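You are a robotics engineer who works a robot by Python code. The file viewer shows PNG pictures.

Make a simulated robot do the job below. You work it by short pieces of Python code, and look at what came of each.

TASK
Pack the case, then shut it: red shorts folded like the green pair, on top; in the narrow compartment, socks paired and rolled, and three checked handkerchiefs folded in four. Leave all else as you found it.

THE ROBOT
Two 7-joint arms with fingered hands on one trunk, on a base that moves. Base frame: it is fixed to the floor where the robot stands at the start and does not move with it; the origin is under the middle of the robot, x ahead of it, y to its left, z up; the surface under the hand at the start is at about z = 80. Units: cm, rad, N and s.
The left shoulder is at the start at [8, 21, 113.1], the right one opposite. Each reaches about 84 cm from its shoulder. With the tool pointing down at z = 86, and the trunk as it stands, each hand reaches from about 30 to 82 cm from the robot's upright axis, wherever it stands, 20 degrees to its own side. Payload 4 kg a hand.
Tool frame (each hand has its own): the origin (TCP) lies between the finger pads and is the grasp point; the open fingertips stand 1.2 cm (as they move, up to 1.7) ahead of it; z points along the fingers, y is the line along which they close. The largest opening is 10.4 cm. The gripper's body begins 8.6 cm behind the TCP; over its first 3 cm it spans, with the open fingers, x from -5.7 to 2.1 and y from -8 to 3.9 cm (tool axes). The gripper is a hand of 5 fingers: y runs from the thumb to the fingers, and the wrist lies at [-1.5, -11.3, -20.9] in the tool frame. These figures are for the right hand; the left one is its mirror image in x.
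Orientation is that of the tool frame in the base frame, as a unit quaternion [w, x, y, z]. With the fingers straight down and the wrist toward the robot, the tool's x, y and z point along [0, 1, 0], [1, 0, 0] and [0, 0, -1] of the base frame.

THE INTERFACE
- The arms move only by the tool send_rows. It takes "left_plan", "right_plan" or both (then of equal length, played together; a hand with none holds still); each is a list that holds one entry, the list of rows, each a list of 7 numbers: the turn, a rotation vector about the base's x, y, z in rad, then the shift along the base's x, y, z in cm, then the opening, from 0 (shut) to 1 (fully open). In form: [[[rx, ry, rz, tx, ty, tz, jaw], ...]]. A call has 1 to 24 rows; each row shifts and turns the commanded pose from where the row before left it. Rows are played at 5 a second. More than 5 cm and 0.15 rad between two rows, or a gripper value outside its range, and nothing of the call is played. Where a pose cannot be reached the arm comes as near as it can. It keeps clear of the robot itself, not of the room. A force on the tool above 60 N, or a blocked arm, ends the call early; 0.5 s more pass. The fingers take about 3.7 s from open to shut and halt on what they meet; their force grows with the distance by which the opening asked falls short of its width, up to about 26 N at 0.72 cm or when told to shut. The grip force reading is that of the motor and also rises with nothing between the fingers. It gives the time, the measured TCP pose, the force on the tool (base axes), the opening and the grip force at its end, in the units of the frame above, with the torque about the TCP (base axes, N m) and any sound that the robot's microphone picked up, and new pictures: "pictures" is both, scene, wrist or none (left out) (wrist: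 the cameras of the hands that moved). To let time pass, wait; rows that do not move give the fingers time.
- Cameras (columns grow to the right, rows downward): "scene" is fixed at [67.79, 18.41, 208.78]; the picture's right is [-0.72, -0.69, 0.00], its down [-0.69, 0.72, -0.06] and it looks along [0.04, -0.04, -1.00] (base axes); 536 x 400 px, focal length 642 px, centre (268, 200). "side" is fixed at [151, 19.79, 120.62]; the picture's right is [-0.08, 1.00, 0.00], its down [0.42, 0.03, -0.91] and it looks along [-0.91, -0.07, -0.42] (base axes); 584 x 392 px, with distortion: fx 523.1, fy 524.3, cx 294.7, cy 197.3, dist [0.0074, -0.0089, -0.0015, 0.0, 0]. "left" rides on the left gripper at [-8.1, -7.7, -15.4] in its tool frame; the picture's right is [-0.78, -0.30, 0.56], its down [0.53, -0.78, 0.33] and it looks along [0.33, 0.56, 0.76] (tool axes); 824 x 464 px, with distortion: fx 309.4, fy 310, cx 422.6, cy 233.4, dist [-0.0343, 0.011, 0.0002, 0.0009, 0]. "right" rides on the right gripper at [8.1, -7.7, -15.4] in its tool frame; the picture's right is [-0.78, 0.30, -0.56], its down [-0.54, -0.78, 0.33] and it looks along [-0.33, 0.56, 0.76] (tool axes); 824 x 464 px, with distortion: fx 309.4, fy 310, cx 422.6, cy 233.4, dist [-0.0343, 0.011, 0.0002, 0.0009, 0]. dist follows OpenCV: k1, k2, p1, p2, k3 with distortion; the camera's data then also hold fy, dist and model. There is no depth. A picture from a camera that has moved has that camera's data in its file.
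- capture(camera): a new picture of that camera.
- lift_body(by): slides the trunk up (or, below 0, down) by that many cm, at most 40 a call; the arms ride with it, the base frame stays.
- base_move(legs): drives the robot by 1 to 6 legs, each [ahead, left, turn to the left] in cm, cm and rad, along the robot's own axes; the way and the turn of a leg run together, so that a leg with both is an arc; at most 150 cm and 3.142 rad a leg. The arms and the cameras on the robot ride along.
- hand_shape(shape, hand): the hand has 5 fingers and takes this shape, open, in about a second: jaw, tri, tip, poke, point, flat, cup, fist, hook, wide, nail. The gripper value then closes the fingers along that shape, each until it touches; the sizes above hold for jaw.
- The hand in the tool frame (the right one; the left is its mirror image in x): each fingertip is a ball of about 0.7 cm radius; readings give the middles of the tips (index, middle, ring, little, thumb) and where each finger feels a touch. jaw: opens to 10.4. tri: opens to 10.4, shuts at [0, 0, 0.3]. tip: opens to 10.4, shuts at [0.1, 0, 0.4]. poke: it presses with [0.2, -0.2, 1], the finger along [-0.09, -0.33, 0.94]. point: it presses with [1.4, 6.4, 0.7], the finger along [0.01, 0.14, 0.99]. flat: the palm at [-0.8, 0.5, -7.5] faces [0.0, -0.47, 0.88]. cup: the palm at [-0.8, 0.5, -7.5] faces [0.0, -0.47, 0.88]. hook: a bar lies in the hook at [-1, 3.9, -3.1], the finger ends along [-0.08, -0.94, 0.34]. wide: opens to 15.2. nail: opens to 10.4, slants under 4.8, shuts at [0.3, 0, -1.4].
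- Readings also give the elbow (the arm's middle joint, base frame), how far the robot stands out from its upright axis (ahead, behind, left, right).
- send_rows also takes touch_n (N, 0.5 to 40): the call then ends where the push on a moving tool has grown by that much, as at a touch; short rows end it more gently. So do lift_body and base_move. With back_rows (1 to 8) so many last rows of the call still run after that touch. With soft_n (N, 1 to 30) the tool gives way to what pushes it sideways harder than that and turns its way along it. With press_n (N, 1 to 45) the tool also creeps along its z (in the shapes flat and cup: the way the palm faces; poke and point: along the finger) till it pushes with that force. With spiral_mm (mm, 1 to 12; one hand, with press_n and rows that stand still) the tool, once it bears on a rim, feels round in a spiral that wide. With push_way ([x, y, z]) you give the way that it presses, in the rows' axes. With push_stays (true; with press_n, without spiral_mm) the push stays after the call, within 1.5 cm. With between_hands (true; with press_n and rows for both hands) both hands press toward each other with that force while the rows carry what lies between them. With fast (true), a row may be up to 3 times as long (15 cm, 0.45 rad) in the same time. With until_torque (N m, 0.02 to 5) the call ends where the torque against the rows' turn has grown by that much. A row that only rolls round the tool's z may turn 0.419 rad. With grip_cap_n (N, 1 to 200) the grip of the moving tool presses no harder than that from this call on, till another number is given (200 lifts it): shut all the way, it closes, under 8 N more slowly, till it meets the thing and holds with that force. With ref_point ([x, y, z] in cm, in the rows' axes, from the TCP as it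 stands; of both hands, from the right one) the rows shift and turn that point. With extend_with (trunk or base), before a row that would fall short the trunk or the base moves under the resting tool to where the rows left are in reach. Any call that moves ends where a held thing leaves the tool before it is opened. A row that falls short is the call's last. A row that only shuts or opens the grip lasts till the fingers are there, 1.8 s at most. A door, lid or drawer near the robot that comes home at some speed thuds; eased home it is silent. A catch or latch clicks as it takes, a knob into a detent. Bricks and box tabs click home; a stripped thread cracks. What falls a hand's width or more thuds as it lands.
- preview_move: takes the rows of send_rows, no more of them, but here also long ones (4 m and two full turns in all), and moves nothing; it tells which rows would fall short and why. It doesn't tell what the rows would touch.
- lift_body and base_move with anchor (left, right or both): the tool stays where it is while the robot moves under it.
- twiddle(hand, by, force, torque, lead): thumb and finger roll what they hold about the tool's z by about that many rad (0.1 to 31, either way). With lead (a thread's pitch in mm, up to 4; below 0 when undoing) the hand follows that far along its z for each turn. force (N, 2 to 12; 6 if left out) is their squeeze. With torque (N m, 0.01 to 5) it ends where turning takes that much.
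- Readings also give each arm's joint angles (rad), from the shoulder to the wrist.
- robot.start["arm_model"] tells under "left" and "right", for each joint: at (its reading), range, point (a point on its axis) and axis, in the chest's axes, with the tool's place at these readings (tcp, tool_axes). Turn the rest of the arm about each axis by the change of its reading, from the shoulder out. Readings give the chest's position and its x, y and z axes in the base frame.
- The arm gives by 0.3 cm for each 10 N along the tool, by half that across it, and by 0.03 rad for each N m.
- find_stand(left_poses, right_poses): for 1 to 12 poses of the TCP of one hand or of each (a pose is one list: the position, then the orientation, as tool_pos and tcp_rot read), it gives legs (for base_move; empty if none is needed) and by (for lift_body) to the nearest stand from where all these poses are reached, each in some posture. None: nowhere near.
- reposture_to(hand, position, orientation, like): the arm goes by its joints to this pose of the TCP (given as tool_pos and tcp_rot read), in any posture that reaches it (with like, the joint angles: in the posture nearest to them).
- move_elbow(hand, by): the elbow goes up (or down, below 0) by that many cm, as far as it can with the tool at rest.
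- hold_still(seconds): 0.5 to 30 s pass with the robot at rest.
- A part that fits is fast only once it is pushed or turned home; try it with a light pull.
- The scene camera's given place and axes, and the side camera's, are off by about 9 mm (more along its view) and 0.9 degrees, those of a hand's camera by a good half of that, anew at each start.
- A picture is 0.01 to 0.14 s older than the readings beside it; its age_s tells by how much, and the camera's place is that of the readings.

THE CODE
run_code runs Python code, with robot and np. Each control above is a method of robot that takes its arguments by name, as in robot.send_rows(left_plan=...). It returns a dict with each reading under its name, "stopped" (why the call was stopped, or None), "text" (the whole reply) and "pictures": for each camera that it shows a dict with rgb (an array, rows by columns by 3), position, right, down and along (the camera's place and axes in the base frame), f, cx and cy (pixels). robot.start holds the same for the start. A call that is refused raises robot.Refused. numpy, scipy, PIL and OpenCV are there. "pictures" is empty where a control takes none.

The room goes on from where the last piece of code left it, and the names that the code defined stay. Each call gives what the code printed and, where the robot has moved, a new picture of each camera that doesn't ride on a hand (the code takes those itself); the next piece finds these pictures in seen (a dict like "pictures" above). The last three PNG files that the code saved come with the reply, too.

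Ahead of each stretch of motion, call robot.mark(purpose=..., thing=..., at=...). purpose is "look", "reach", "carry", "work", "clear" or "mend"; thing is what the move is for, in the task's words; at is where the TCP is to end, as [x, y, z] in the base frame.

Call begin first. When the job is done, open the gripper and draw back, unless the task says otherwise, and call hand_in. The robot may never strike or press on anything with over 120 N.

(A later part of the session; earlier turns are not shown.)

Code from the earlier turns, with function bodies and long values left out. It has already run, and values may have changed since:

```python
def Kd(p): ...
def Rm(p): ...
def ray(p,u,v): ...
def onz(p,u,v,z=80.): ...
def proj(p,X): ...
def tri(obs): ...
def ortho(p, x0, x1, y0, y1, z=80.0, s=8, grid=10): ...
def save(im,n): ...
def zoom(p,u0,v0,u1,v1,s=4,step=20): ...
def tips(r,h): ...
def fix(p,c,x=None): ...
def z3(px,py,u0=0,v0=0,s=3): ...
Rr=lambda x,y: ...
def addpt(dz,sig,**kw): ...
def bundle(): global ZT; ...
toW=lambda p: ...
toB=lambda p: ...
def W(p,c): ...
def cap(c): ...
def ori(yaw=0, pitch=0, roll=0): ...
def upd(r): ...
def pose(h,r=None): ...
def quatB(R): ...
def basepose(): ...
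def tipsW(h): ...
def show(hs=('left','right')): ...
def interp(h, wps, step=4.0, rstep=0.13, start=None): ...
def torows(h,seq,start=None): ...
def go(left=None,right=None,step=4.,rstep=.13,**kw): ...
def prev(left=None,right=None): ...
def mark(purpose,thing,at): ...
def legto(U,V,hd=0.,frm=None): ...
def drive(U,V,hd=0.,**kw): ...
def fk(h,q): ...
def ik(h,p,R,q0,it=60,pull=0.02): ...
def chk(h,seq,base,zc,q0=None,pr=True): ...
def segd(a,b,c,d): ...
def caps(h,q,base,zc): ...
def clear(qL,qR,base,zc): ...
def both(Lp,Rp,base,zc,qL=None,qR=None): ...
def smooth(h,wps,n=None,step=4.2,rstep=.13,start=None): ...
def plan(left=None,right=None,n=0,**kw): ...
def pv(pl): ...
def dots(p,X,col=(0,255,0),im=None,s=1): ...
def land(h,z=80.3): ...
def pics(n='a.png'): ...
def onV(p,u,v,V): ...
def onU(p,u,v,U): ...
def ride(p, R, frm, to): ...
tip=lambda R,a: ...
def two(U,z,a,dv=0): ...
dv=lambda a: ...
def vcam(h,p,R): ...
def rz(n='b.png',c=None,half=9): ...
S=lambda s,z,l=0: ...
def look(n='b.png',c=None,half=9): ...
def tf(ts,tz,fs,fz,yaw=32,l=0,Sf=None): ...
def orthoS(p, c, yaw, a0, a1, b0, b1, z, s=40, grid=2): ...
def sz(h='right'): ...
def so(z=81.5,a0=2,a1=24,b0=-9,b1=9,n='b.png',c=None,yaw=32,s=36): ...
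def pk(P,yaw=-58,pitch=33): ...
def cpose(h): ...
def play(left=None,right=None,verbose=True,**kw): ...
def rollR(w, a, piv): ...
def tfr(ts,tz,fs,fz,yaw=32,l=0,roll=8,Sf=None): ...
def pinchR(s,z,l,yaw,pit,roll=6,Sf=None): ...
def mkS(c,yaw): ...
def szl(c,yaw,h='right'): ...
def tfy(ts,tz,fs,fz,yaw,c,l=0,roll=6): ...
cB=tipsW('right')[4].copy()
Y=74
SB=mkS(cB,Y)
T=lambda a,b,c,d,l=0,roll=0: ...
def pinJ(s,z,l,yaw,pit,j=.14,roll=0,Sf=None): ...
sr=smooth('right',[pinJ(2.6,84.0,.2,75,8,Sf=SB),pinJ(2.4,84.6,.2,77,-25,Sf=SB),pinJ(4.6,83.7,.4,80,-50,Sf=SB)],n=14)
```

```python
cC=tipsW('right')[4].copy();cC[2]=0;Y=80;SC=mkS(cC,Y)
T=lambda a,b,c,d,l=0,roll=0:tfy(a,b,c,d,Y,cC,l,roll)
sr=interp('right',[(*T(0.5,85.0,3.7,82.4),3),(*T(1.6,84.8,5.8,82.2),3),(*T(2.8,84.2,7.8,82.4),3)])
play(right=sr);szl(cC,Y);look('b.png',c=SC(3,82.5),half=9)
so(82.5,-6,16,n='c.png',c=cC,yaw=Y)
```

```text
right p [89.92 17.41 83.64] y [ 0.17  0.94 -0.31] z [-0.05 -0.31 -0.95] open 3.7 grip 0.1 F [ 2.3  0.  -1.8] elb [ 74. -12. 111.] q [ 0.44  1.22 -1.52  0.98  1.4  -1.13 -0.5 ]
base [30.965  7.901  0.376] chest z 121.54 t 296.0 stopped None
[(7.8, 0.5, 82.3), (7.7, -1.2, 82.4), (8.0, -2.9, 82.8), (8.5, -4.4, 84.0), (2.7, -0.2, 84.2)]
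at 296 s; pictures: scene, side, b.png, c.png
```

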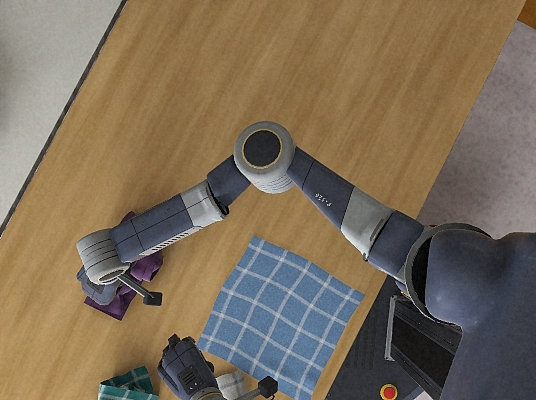

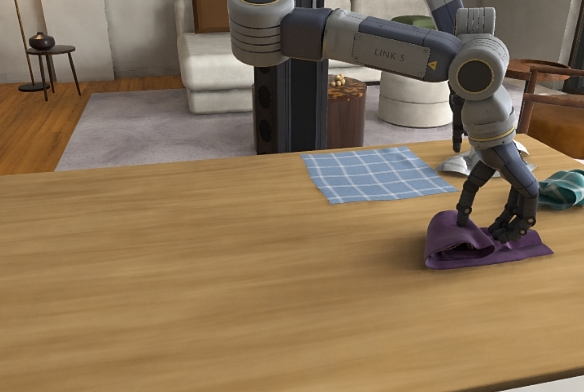

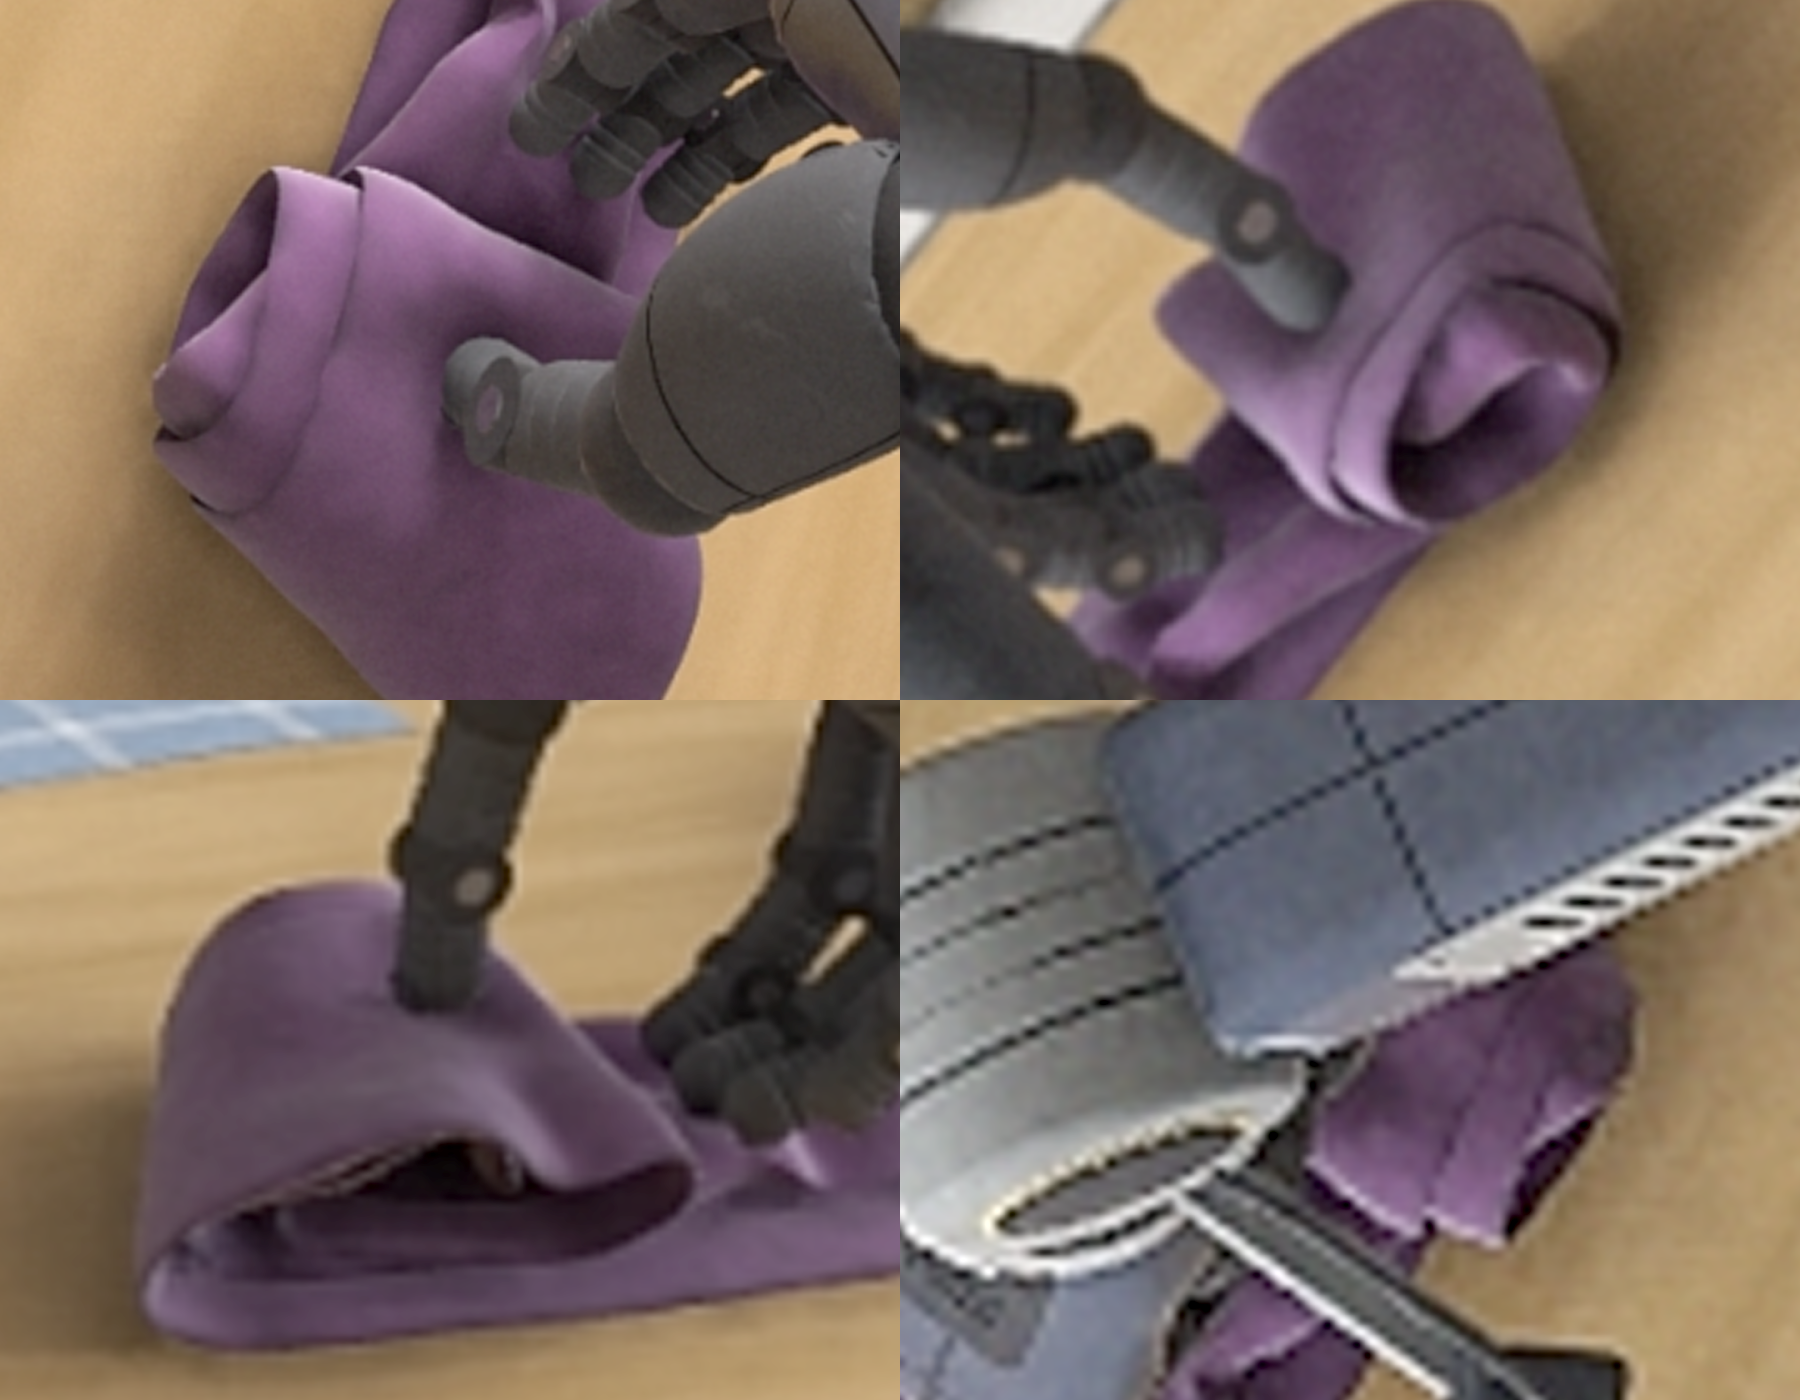

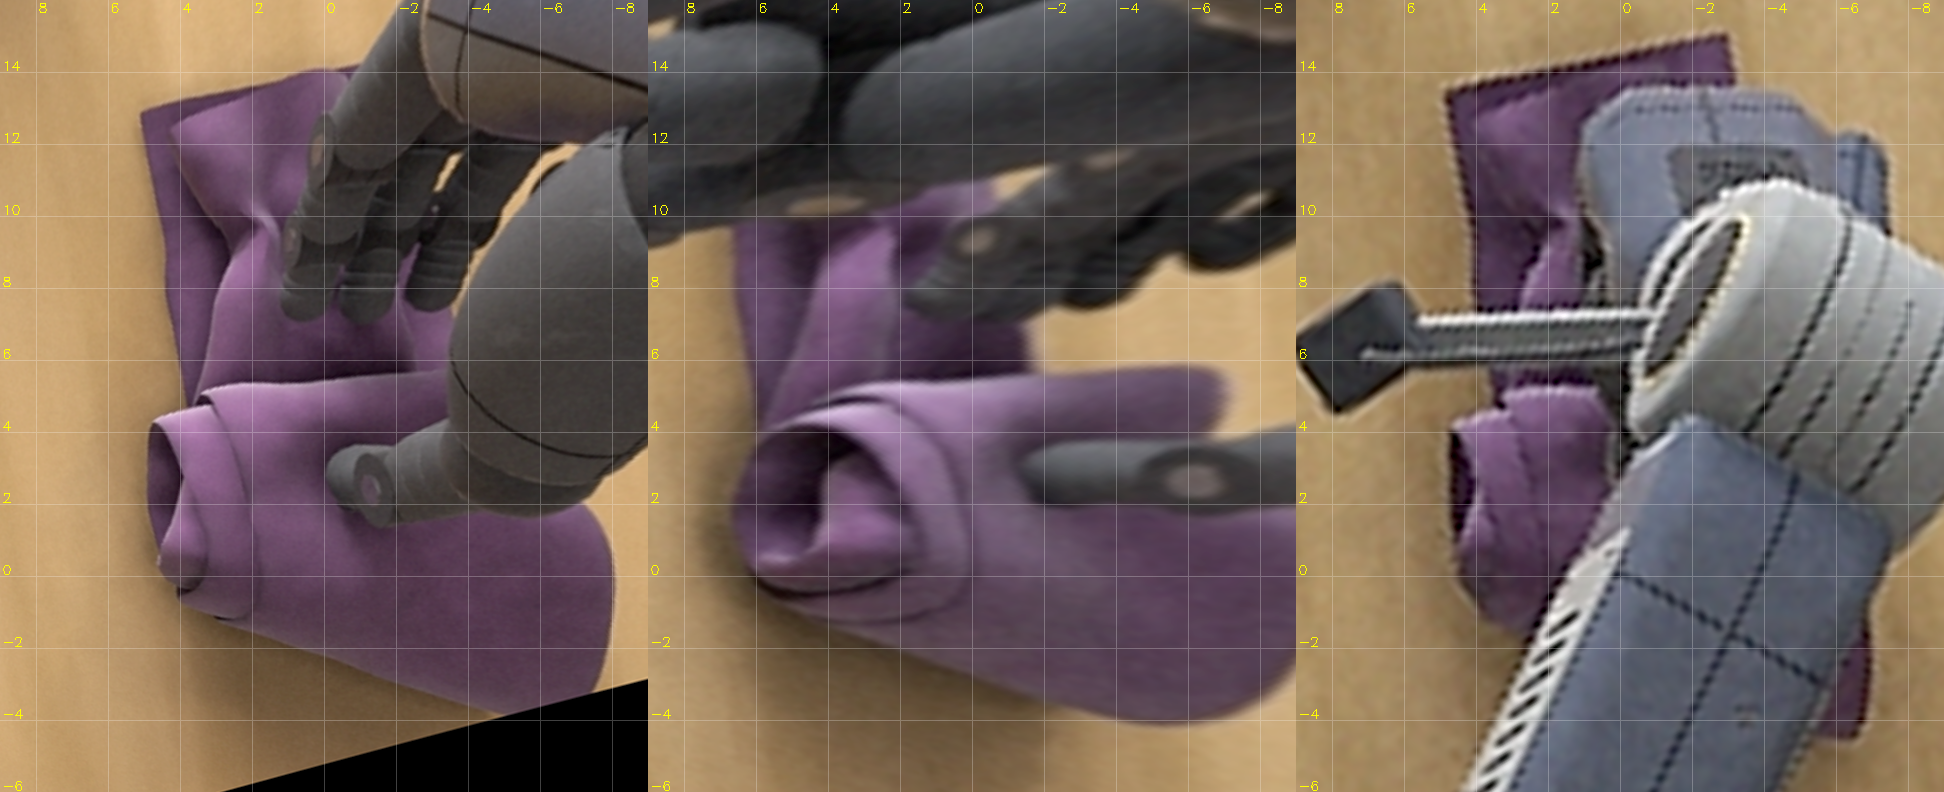

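```python
Y=78;SC=mkS(cC,Y);T=lambda a,b,c,d,l=0,roll=0:tfy(a,b,c,d,Y,cC,l,roll)
L=-.7
sr=interp('right',[(*T(1.5,86.8,8.0,84.8,-.3),3),(*T(-2.6,86.3,7.6,86.0,L),3),(*T(-4.0,83.5,6.9,85.4,L),2),(*T(-3.7,81.05,6.5,84.4,L),3),(*T(-1.4,81.1,4.9,83.3,L),5),(*T(0.2,81.5,3.5,83.0,L),4)])
pv({'right':sr})
play(right=sr);szl(cC,Y);look('b.png',c=SC(2,82.5),half=9)
```

```text
20 rows: every row is in reach
right fingertips at the last pose, as now bent (base frame): [[81.3, 41.4, 83.3], [83.0, 41.5, 83.3], [84.7, 41.6, 83.7], [86.3, 41.4, 84.9], [82.4, 36.7, 81.1]]
right p [89.91 13.67 82.51] y [0.19 0.88 0.44] z [ 0.09  0.43 -0.9 ] open 2.52 grip 8.3 F [-1.4  2.2 -1.7] elb [ 61. -21.  98.] q [ 0.98  0.73 -1.3   1.16  1.77 -0.88 -1.34]
base [30.965  7.901  0.376] chest z 121.56 t 300.5 stopped None
[(3.6, -0.1, 83.0), (3.6, -1.7, 83.0), (3.3, -3.3, 83.2), (2.9, -5.0, 84.4), (-0.1, -0.7, 81.2)]
at 301 s; pictures: scene, side, b.png
```

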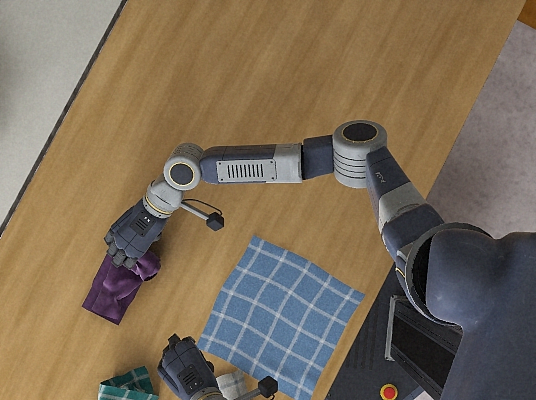

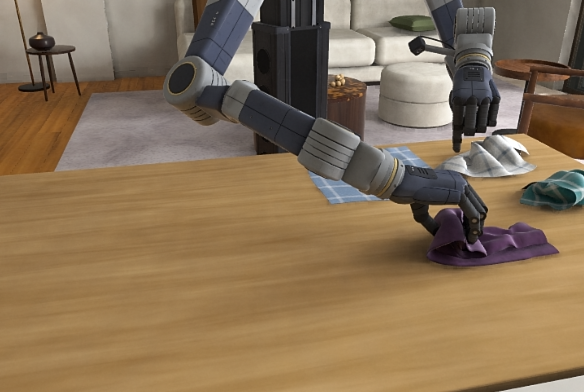

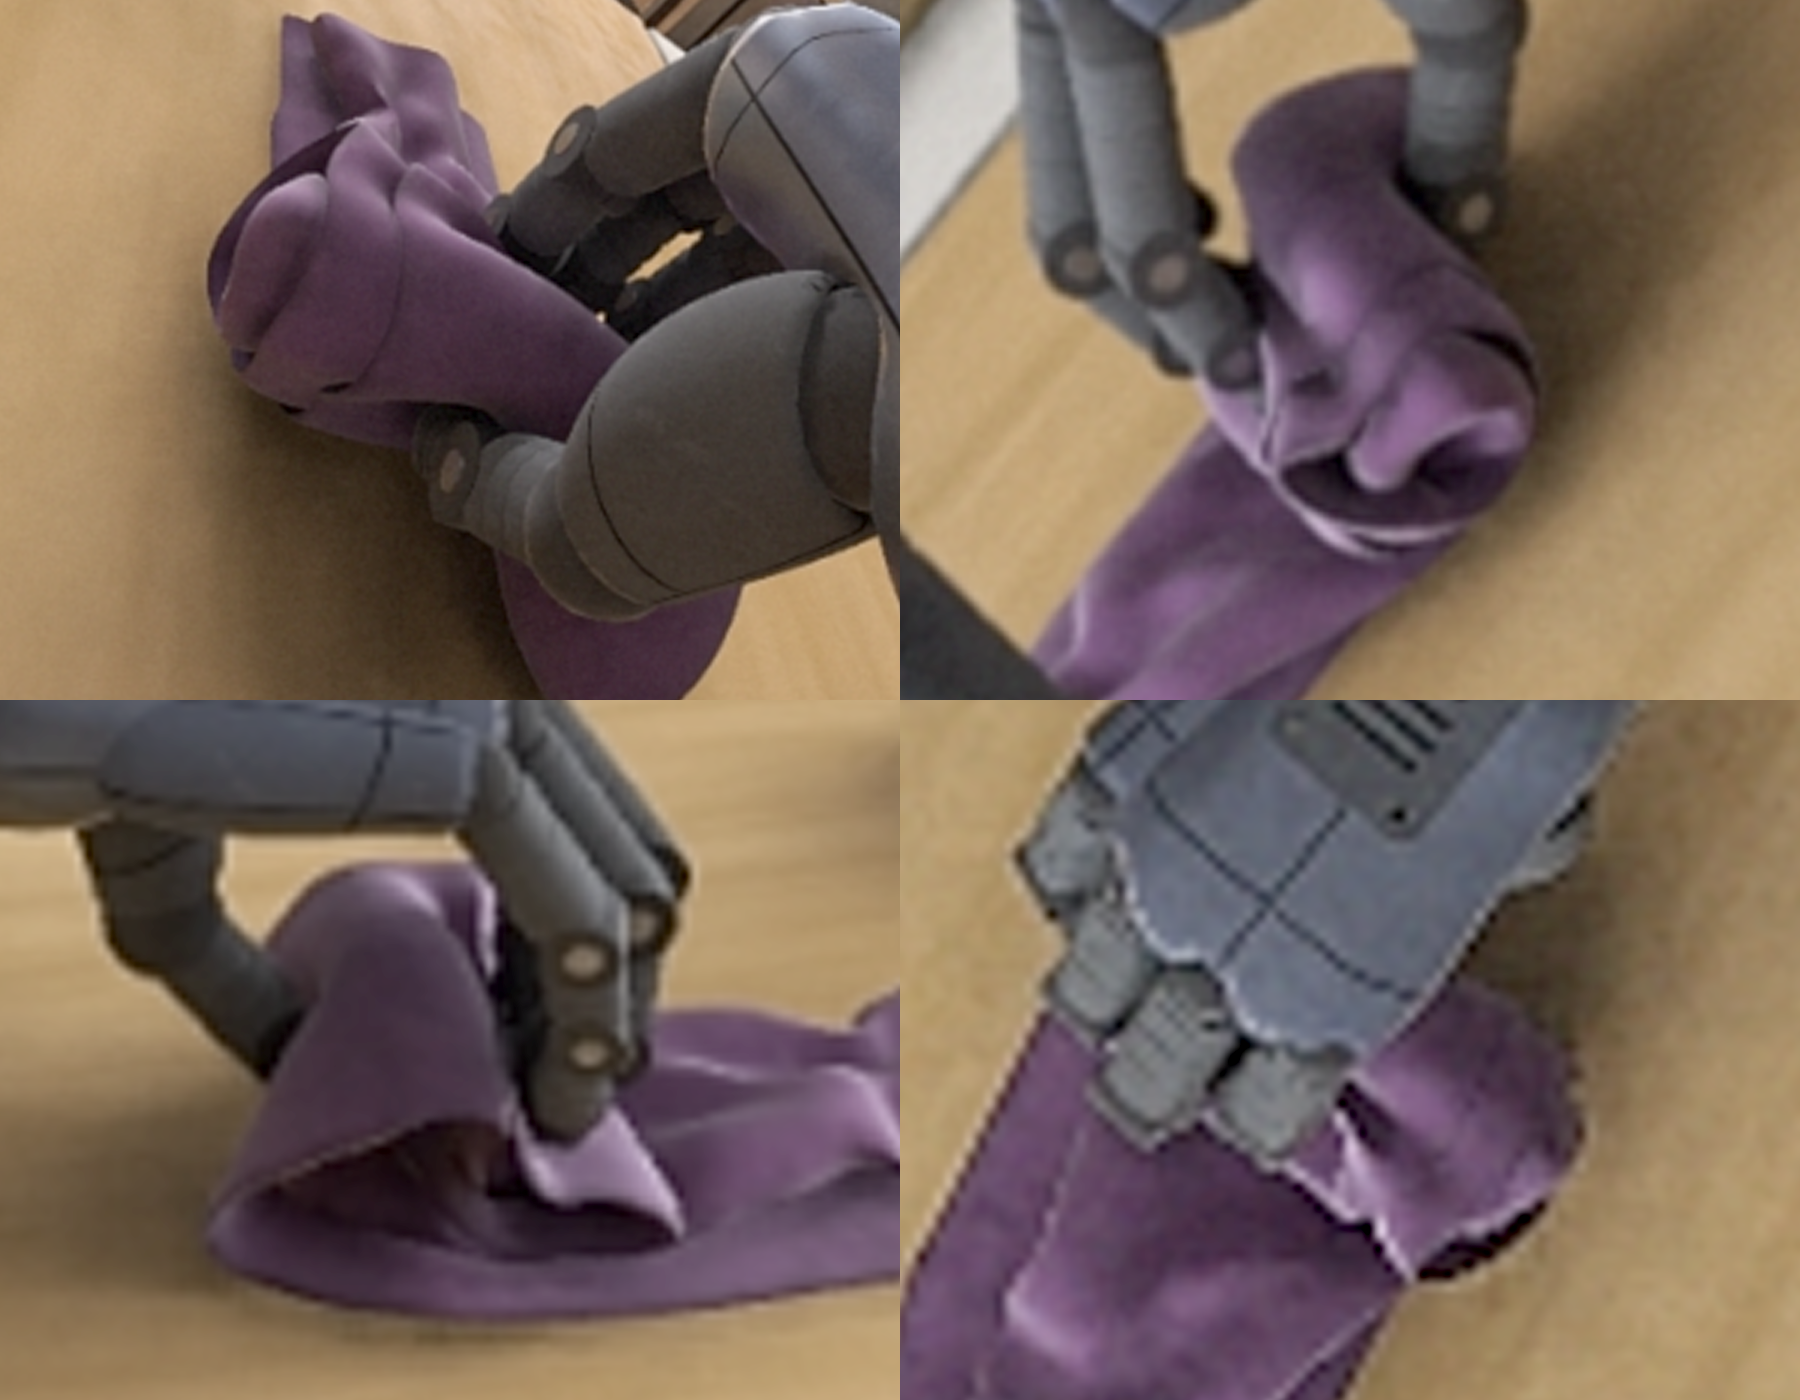

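```python
sr=smooth('right',[pinJ(0.6,83.8,-.5,79,5,.16,Sf=SC),pinJ(-.6,84.7,-.2,80,-25,.16,Sf=SC),pinJ(1.5,83.8,.2,83,-50,.16,Sf=SC)],n=14)
pv({'right':sr})
play(right=sr);szl(cC,Y);look('b.png',c=SC(1.5,82.8),half=9)
```

```text
14 rows: every row is in reach
right fingertips at the last pose, as now bent (base frame): [[80.5, 39.6, 82.6], [82.2, 39.9, 82.6], [83.8, 40.2, 83.0], [85.2, 41.5, 83.6], [81.4, 38.0, 84.9]]
right p [89.   13.9  83.99] y [ 0.08  0.64 -0.77] z [-0.09 -0.76 -0.64] open 1.39 grip 0.6 F [ 2.2  2.  -1.8] elb [ 75.  -2. 113.] q [ 0.07  1.31 -1.65  0.56  1.38 -1.5  -0.54]
base [30.968  7.91   0.376] chest z 121.57 t 304.2 stopped None
[(2.4, 0.9, 82.5), (2.5, -0.8, 82.8), (2.5, -2.4, 83.4), (3.6, -3.8, 83.9), (0.4, 0.2, 85.2)]
at 304 s; pictures: scene, side, b.png
```

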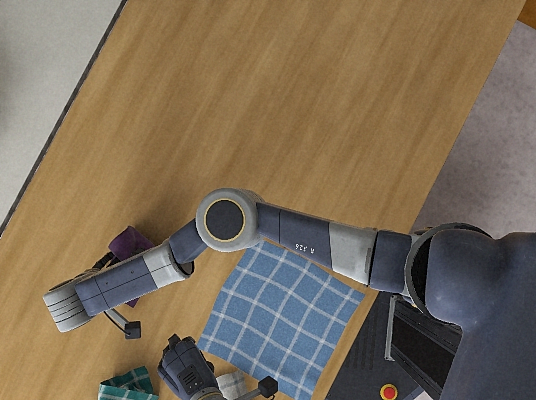

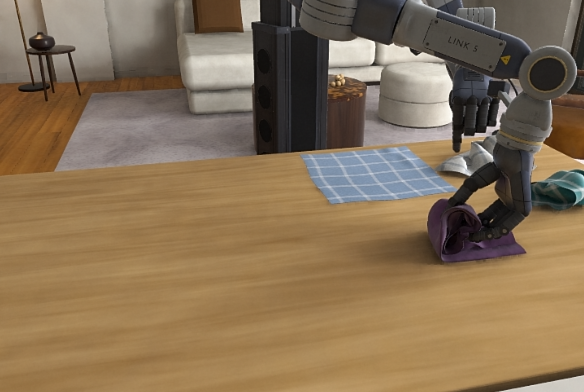

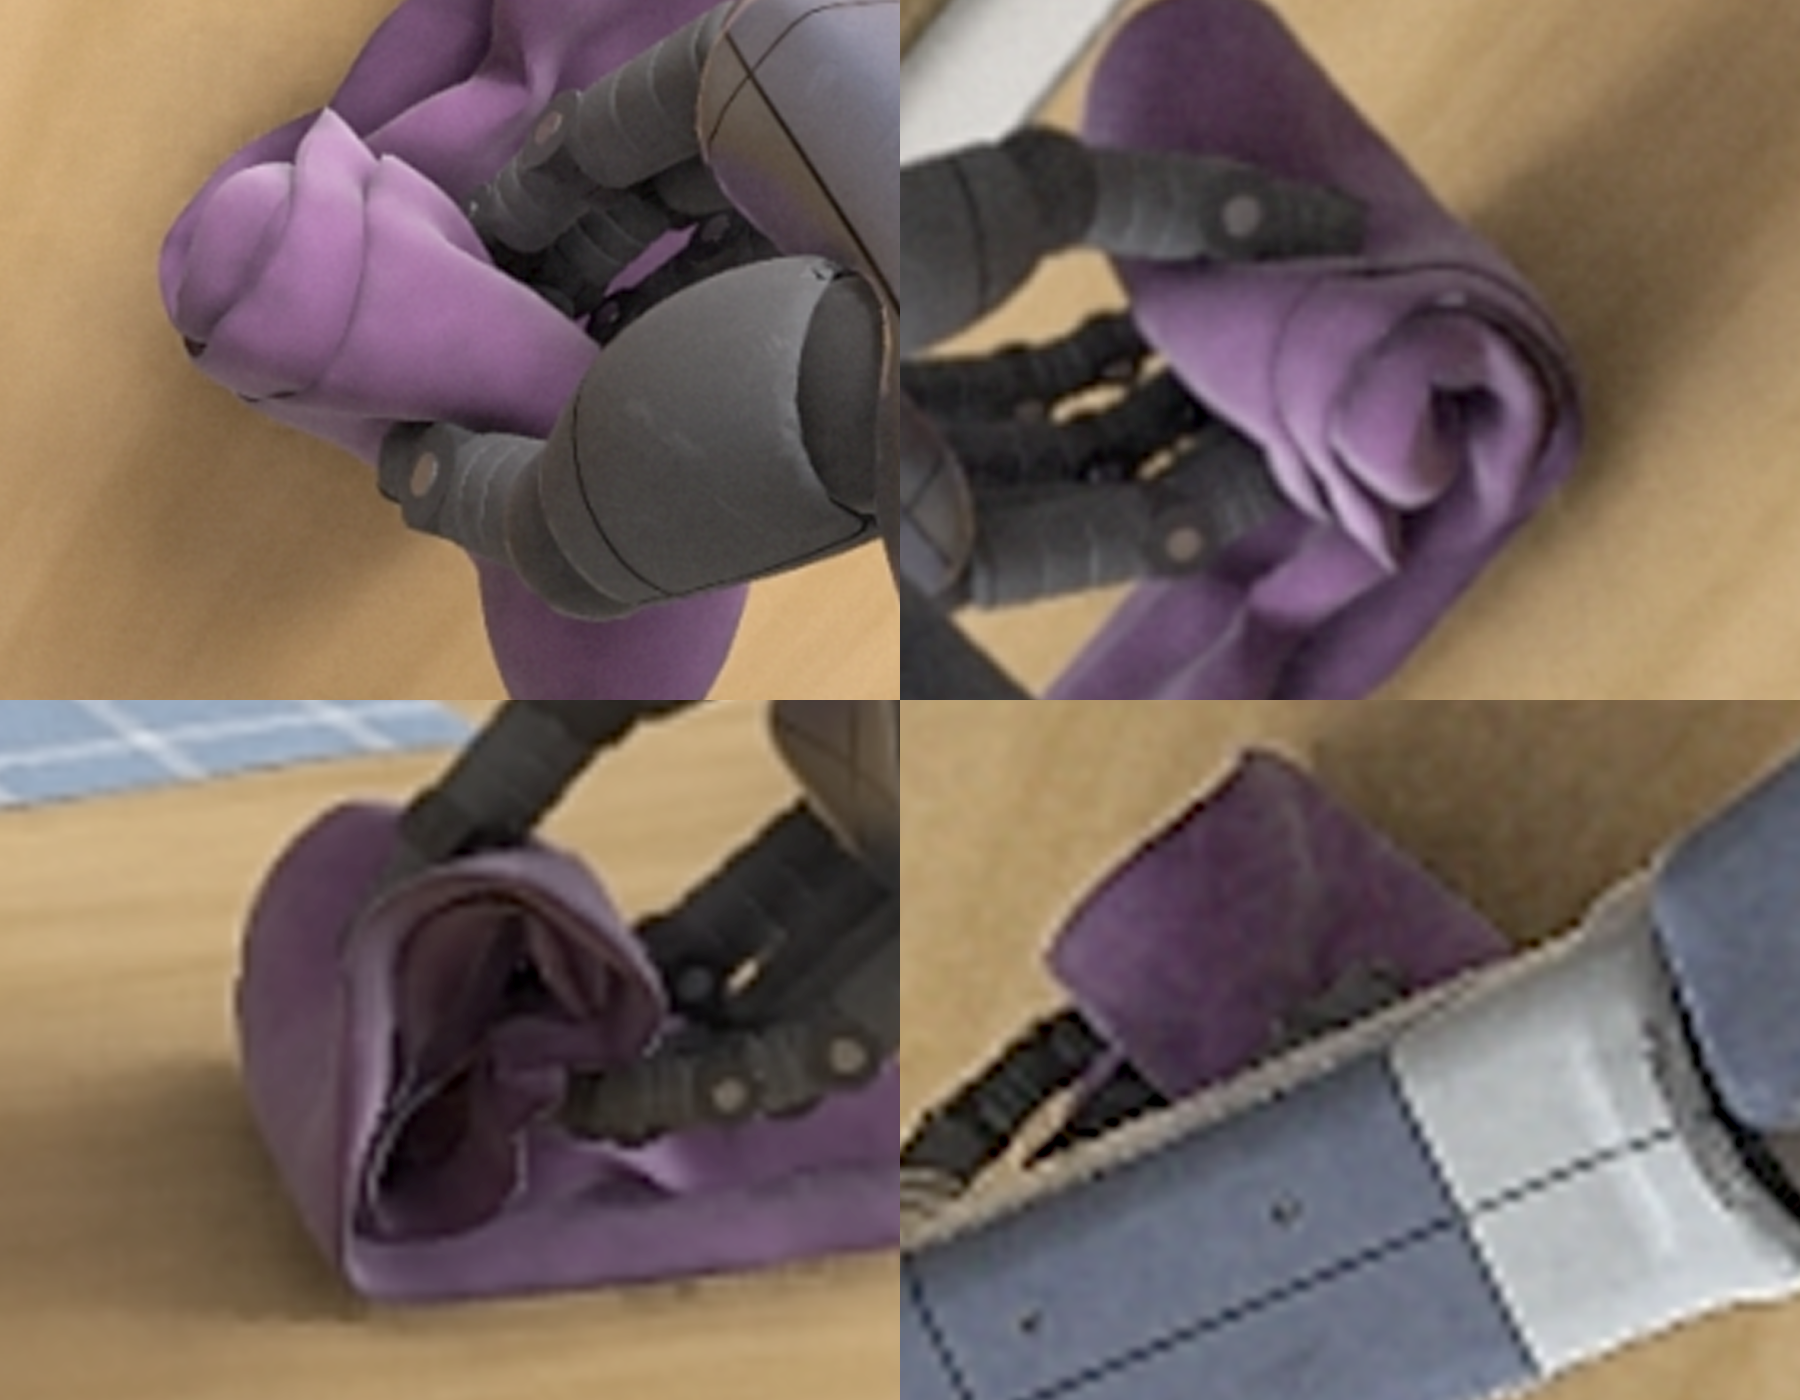

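```python
cD=tipsW('right')[4].copy();cD[2]=0;Y=83;SD=mkS(cD,Y)
T=lambda a,b,c,d,l=0,roll=0:tfy(a,b,c,d,Y,cD,l,roll)
sr=interp('right',[(*T(0.6,85.3,3.9,82.6),3),(*T(1.9,85.1,6.2,82.6),3),(*T(3.4,84.4,8.6,82.9),3)])
play(right=sr);szl(cD,Y);look('b.png',c=SD(3,82.5),half=9)
so(82.5,-6,16,n='c.png',c=cD,yaw=Y)
```

```text
right p [89.64 18.6  84.  ] y [ 0.11  0.96 -0.25] z [-0.03 -0.25 -0.97] open 3.7 grip 0.0 F [2.3 0.3 0.4] elb [ 74. -12. 110.] q [ 0.45  1.2  -1.5   1.    1.43 -1.1  -0.58]
base [30.965  7.901  0.376] chest z 121.57 t 306.7 stopped None
[(8.4, 0.5, 83.0), (8.6, -1.2, 82.9), (8.8, -2.7, 83.4), (9.3, -4.3, 84.4), (3.3, -0.1, 84.4)]
at 307 s; pictures: scene, side, b.png, c.png
```

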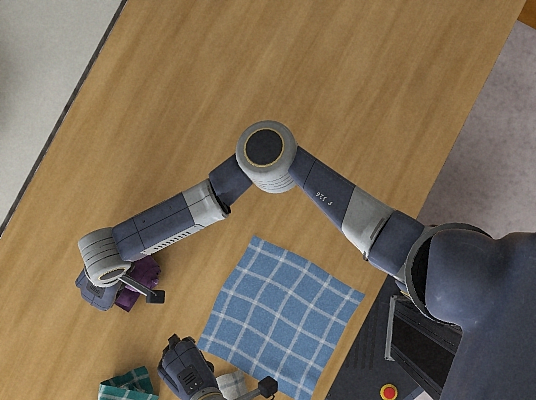

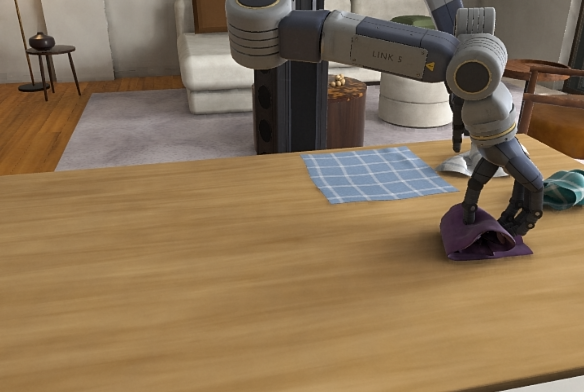

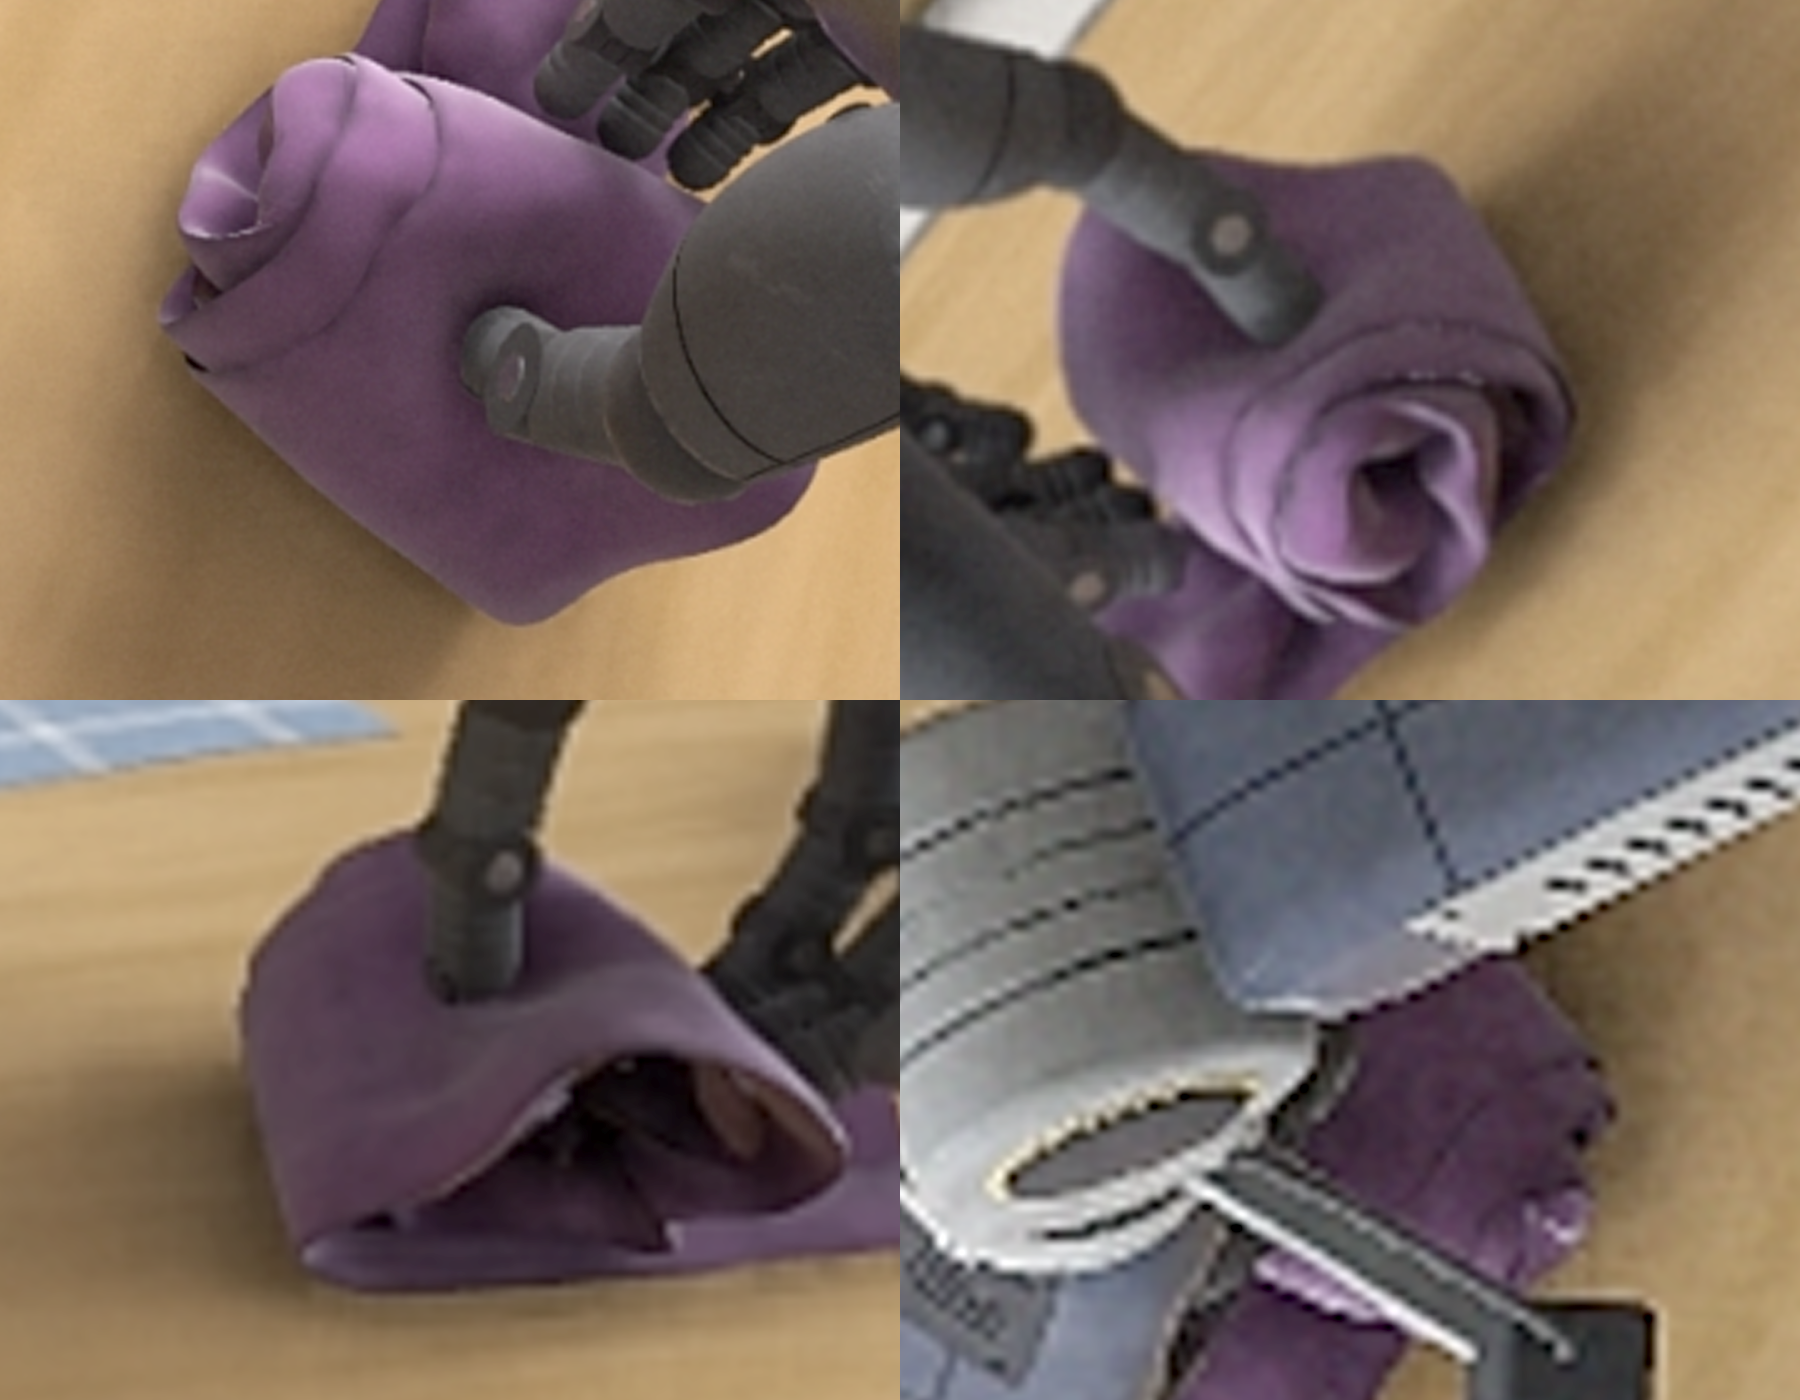

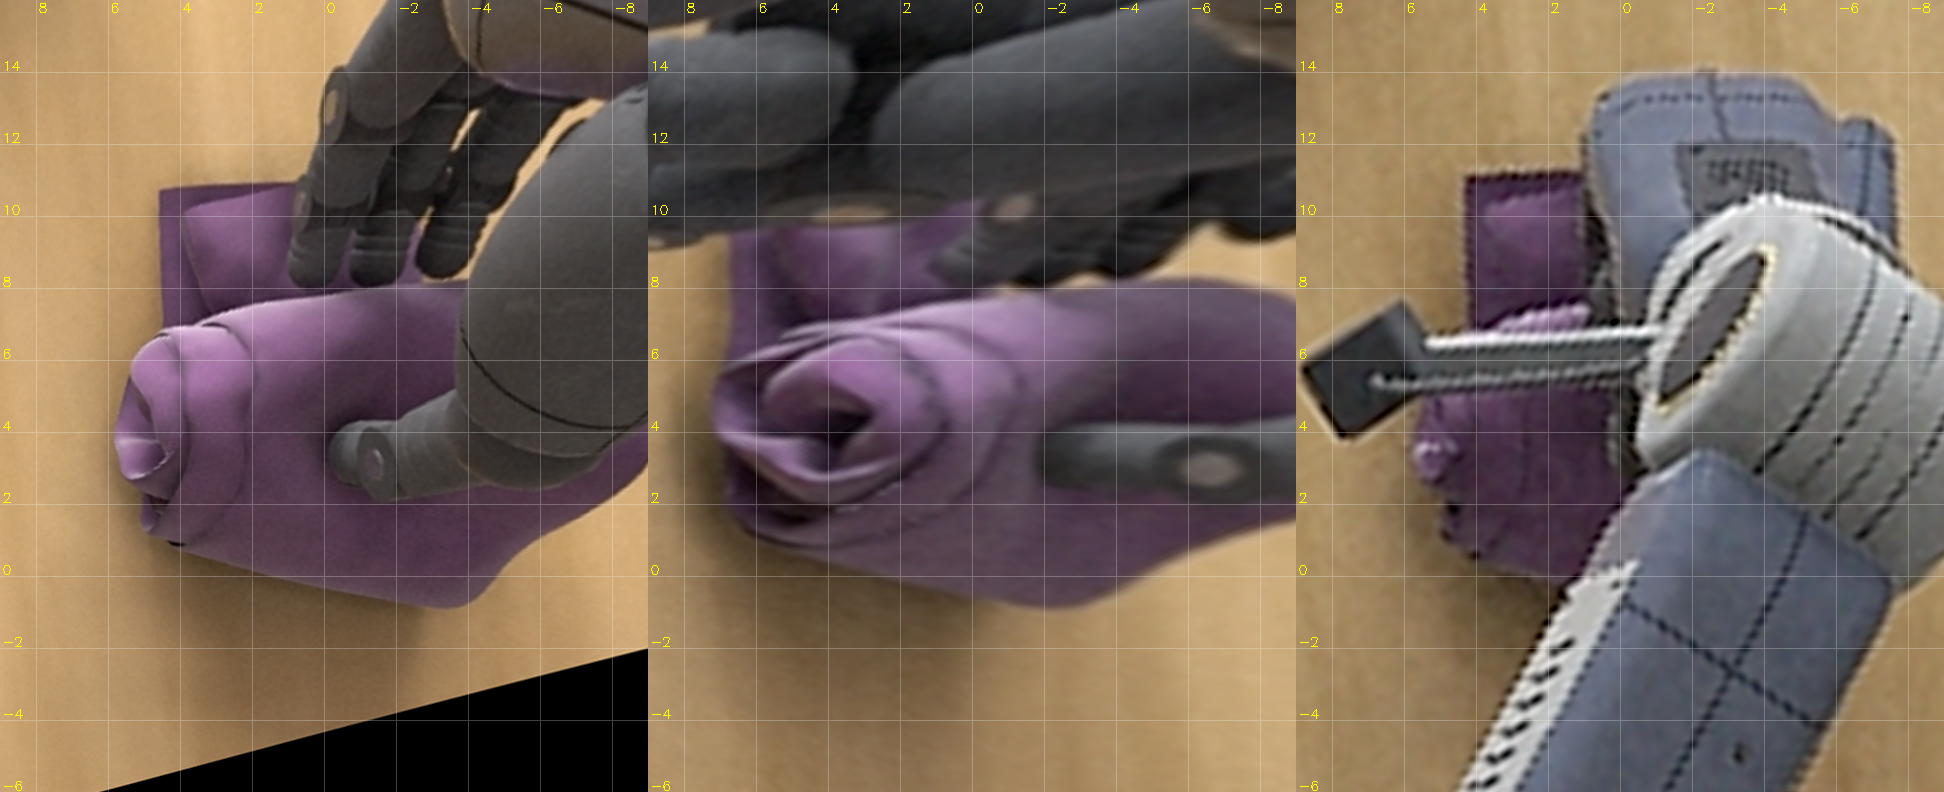

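```python
Y=83;L=-.2
sr=interp('right',[(*T(2.6,87.4,9.0,85.4,-.1),3),(*T(-0.8,86.6,9.3,86.6,L),3),(*T(-2.0,83.6,9.0,85.6,L),2),(*T(-1.7,81.1,8.9,84.4,L),3),(*T(0.6,81.15,7.3,83.4,L),5),(*T(2.3,81.6,5.8,83.2,L),4)])
pv({'right':sr})
play(right=sr);szl(cD,Y);look('b.png',c=SD(4,82.5),half=9)
```

```text
20 rows: every row is in reach
right fingertips at the last pose, as now bent (base frame): [[80.0, 43.9, 83.5], [81.6, 44.3, 83.5], [83.2, 44.4, 83.9], [84.9, 44.3, 85.0], [81.4, 39.2, 81.2]]
right p [89.46 16.47 82.65] y [0.11 0.89 0.44] z [ 0.05  0.43 -0.9 ] open 4.75 grip 8.2 F [-1.3  0.2 -0.2] elb [ 63. -19.  99.] q [ 0.85  0.76 -1.24  1.09  1.8  -0.92 -1.38]
base [30.965  7.901  0.376] chest z 121.55 t 311.3 stopped None
[(8.9, 0.4, 84.5), (6.0, -1.3, 83.2), (6.4, -3.0, 83.9), (6.1, -4.5, 85.0), (2.2, -0.2, 81.4)]
at 312 s; pictures: scene, side, b.png
```

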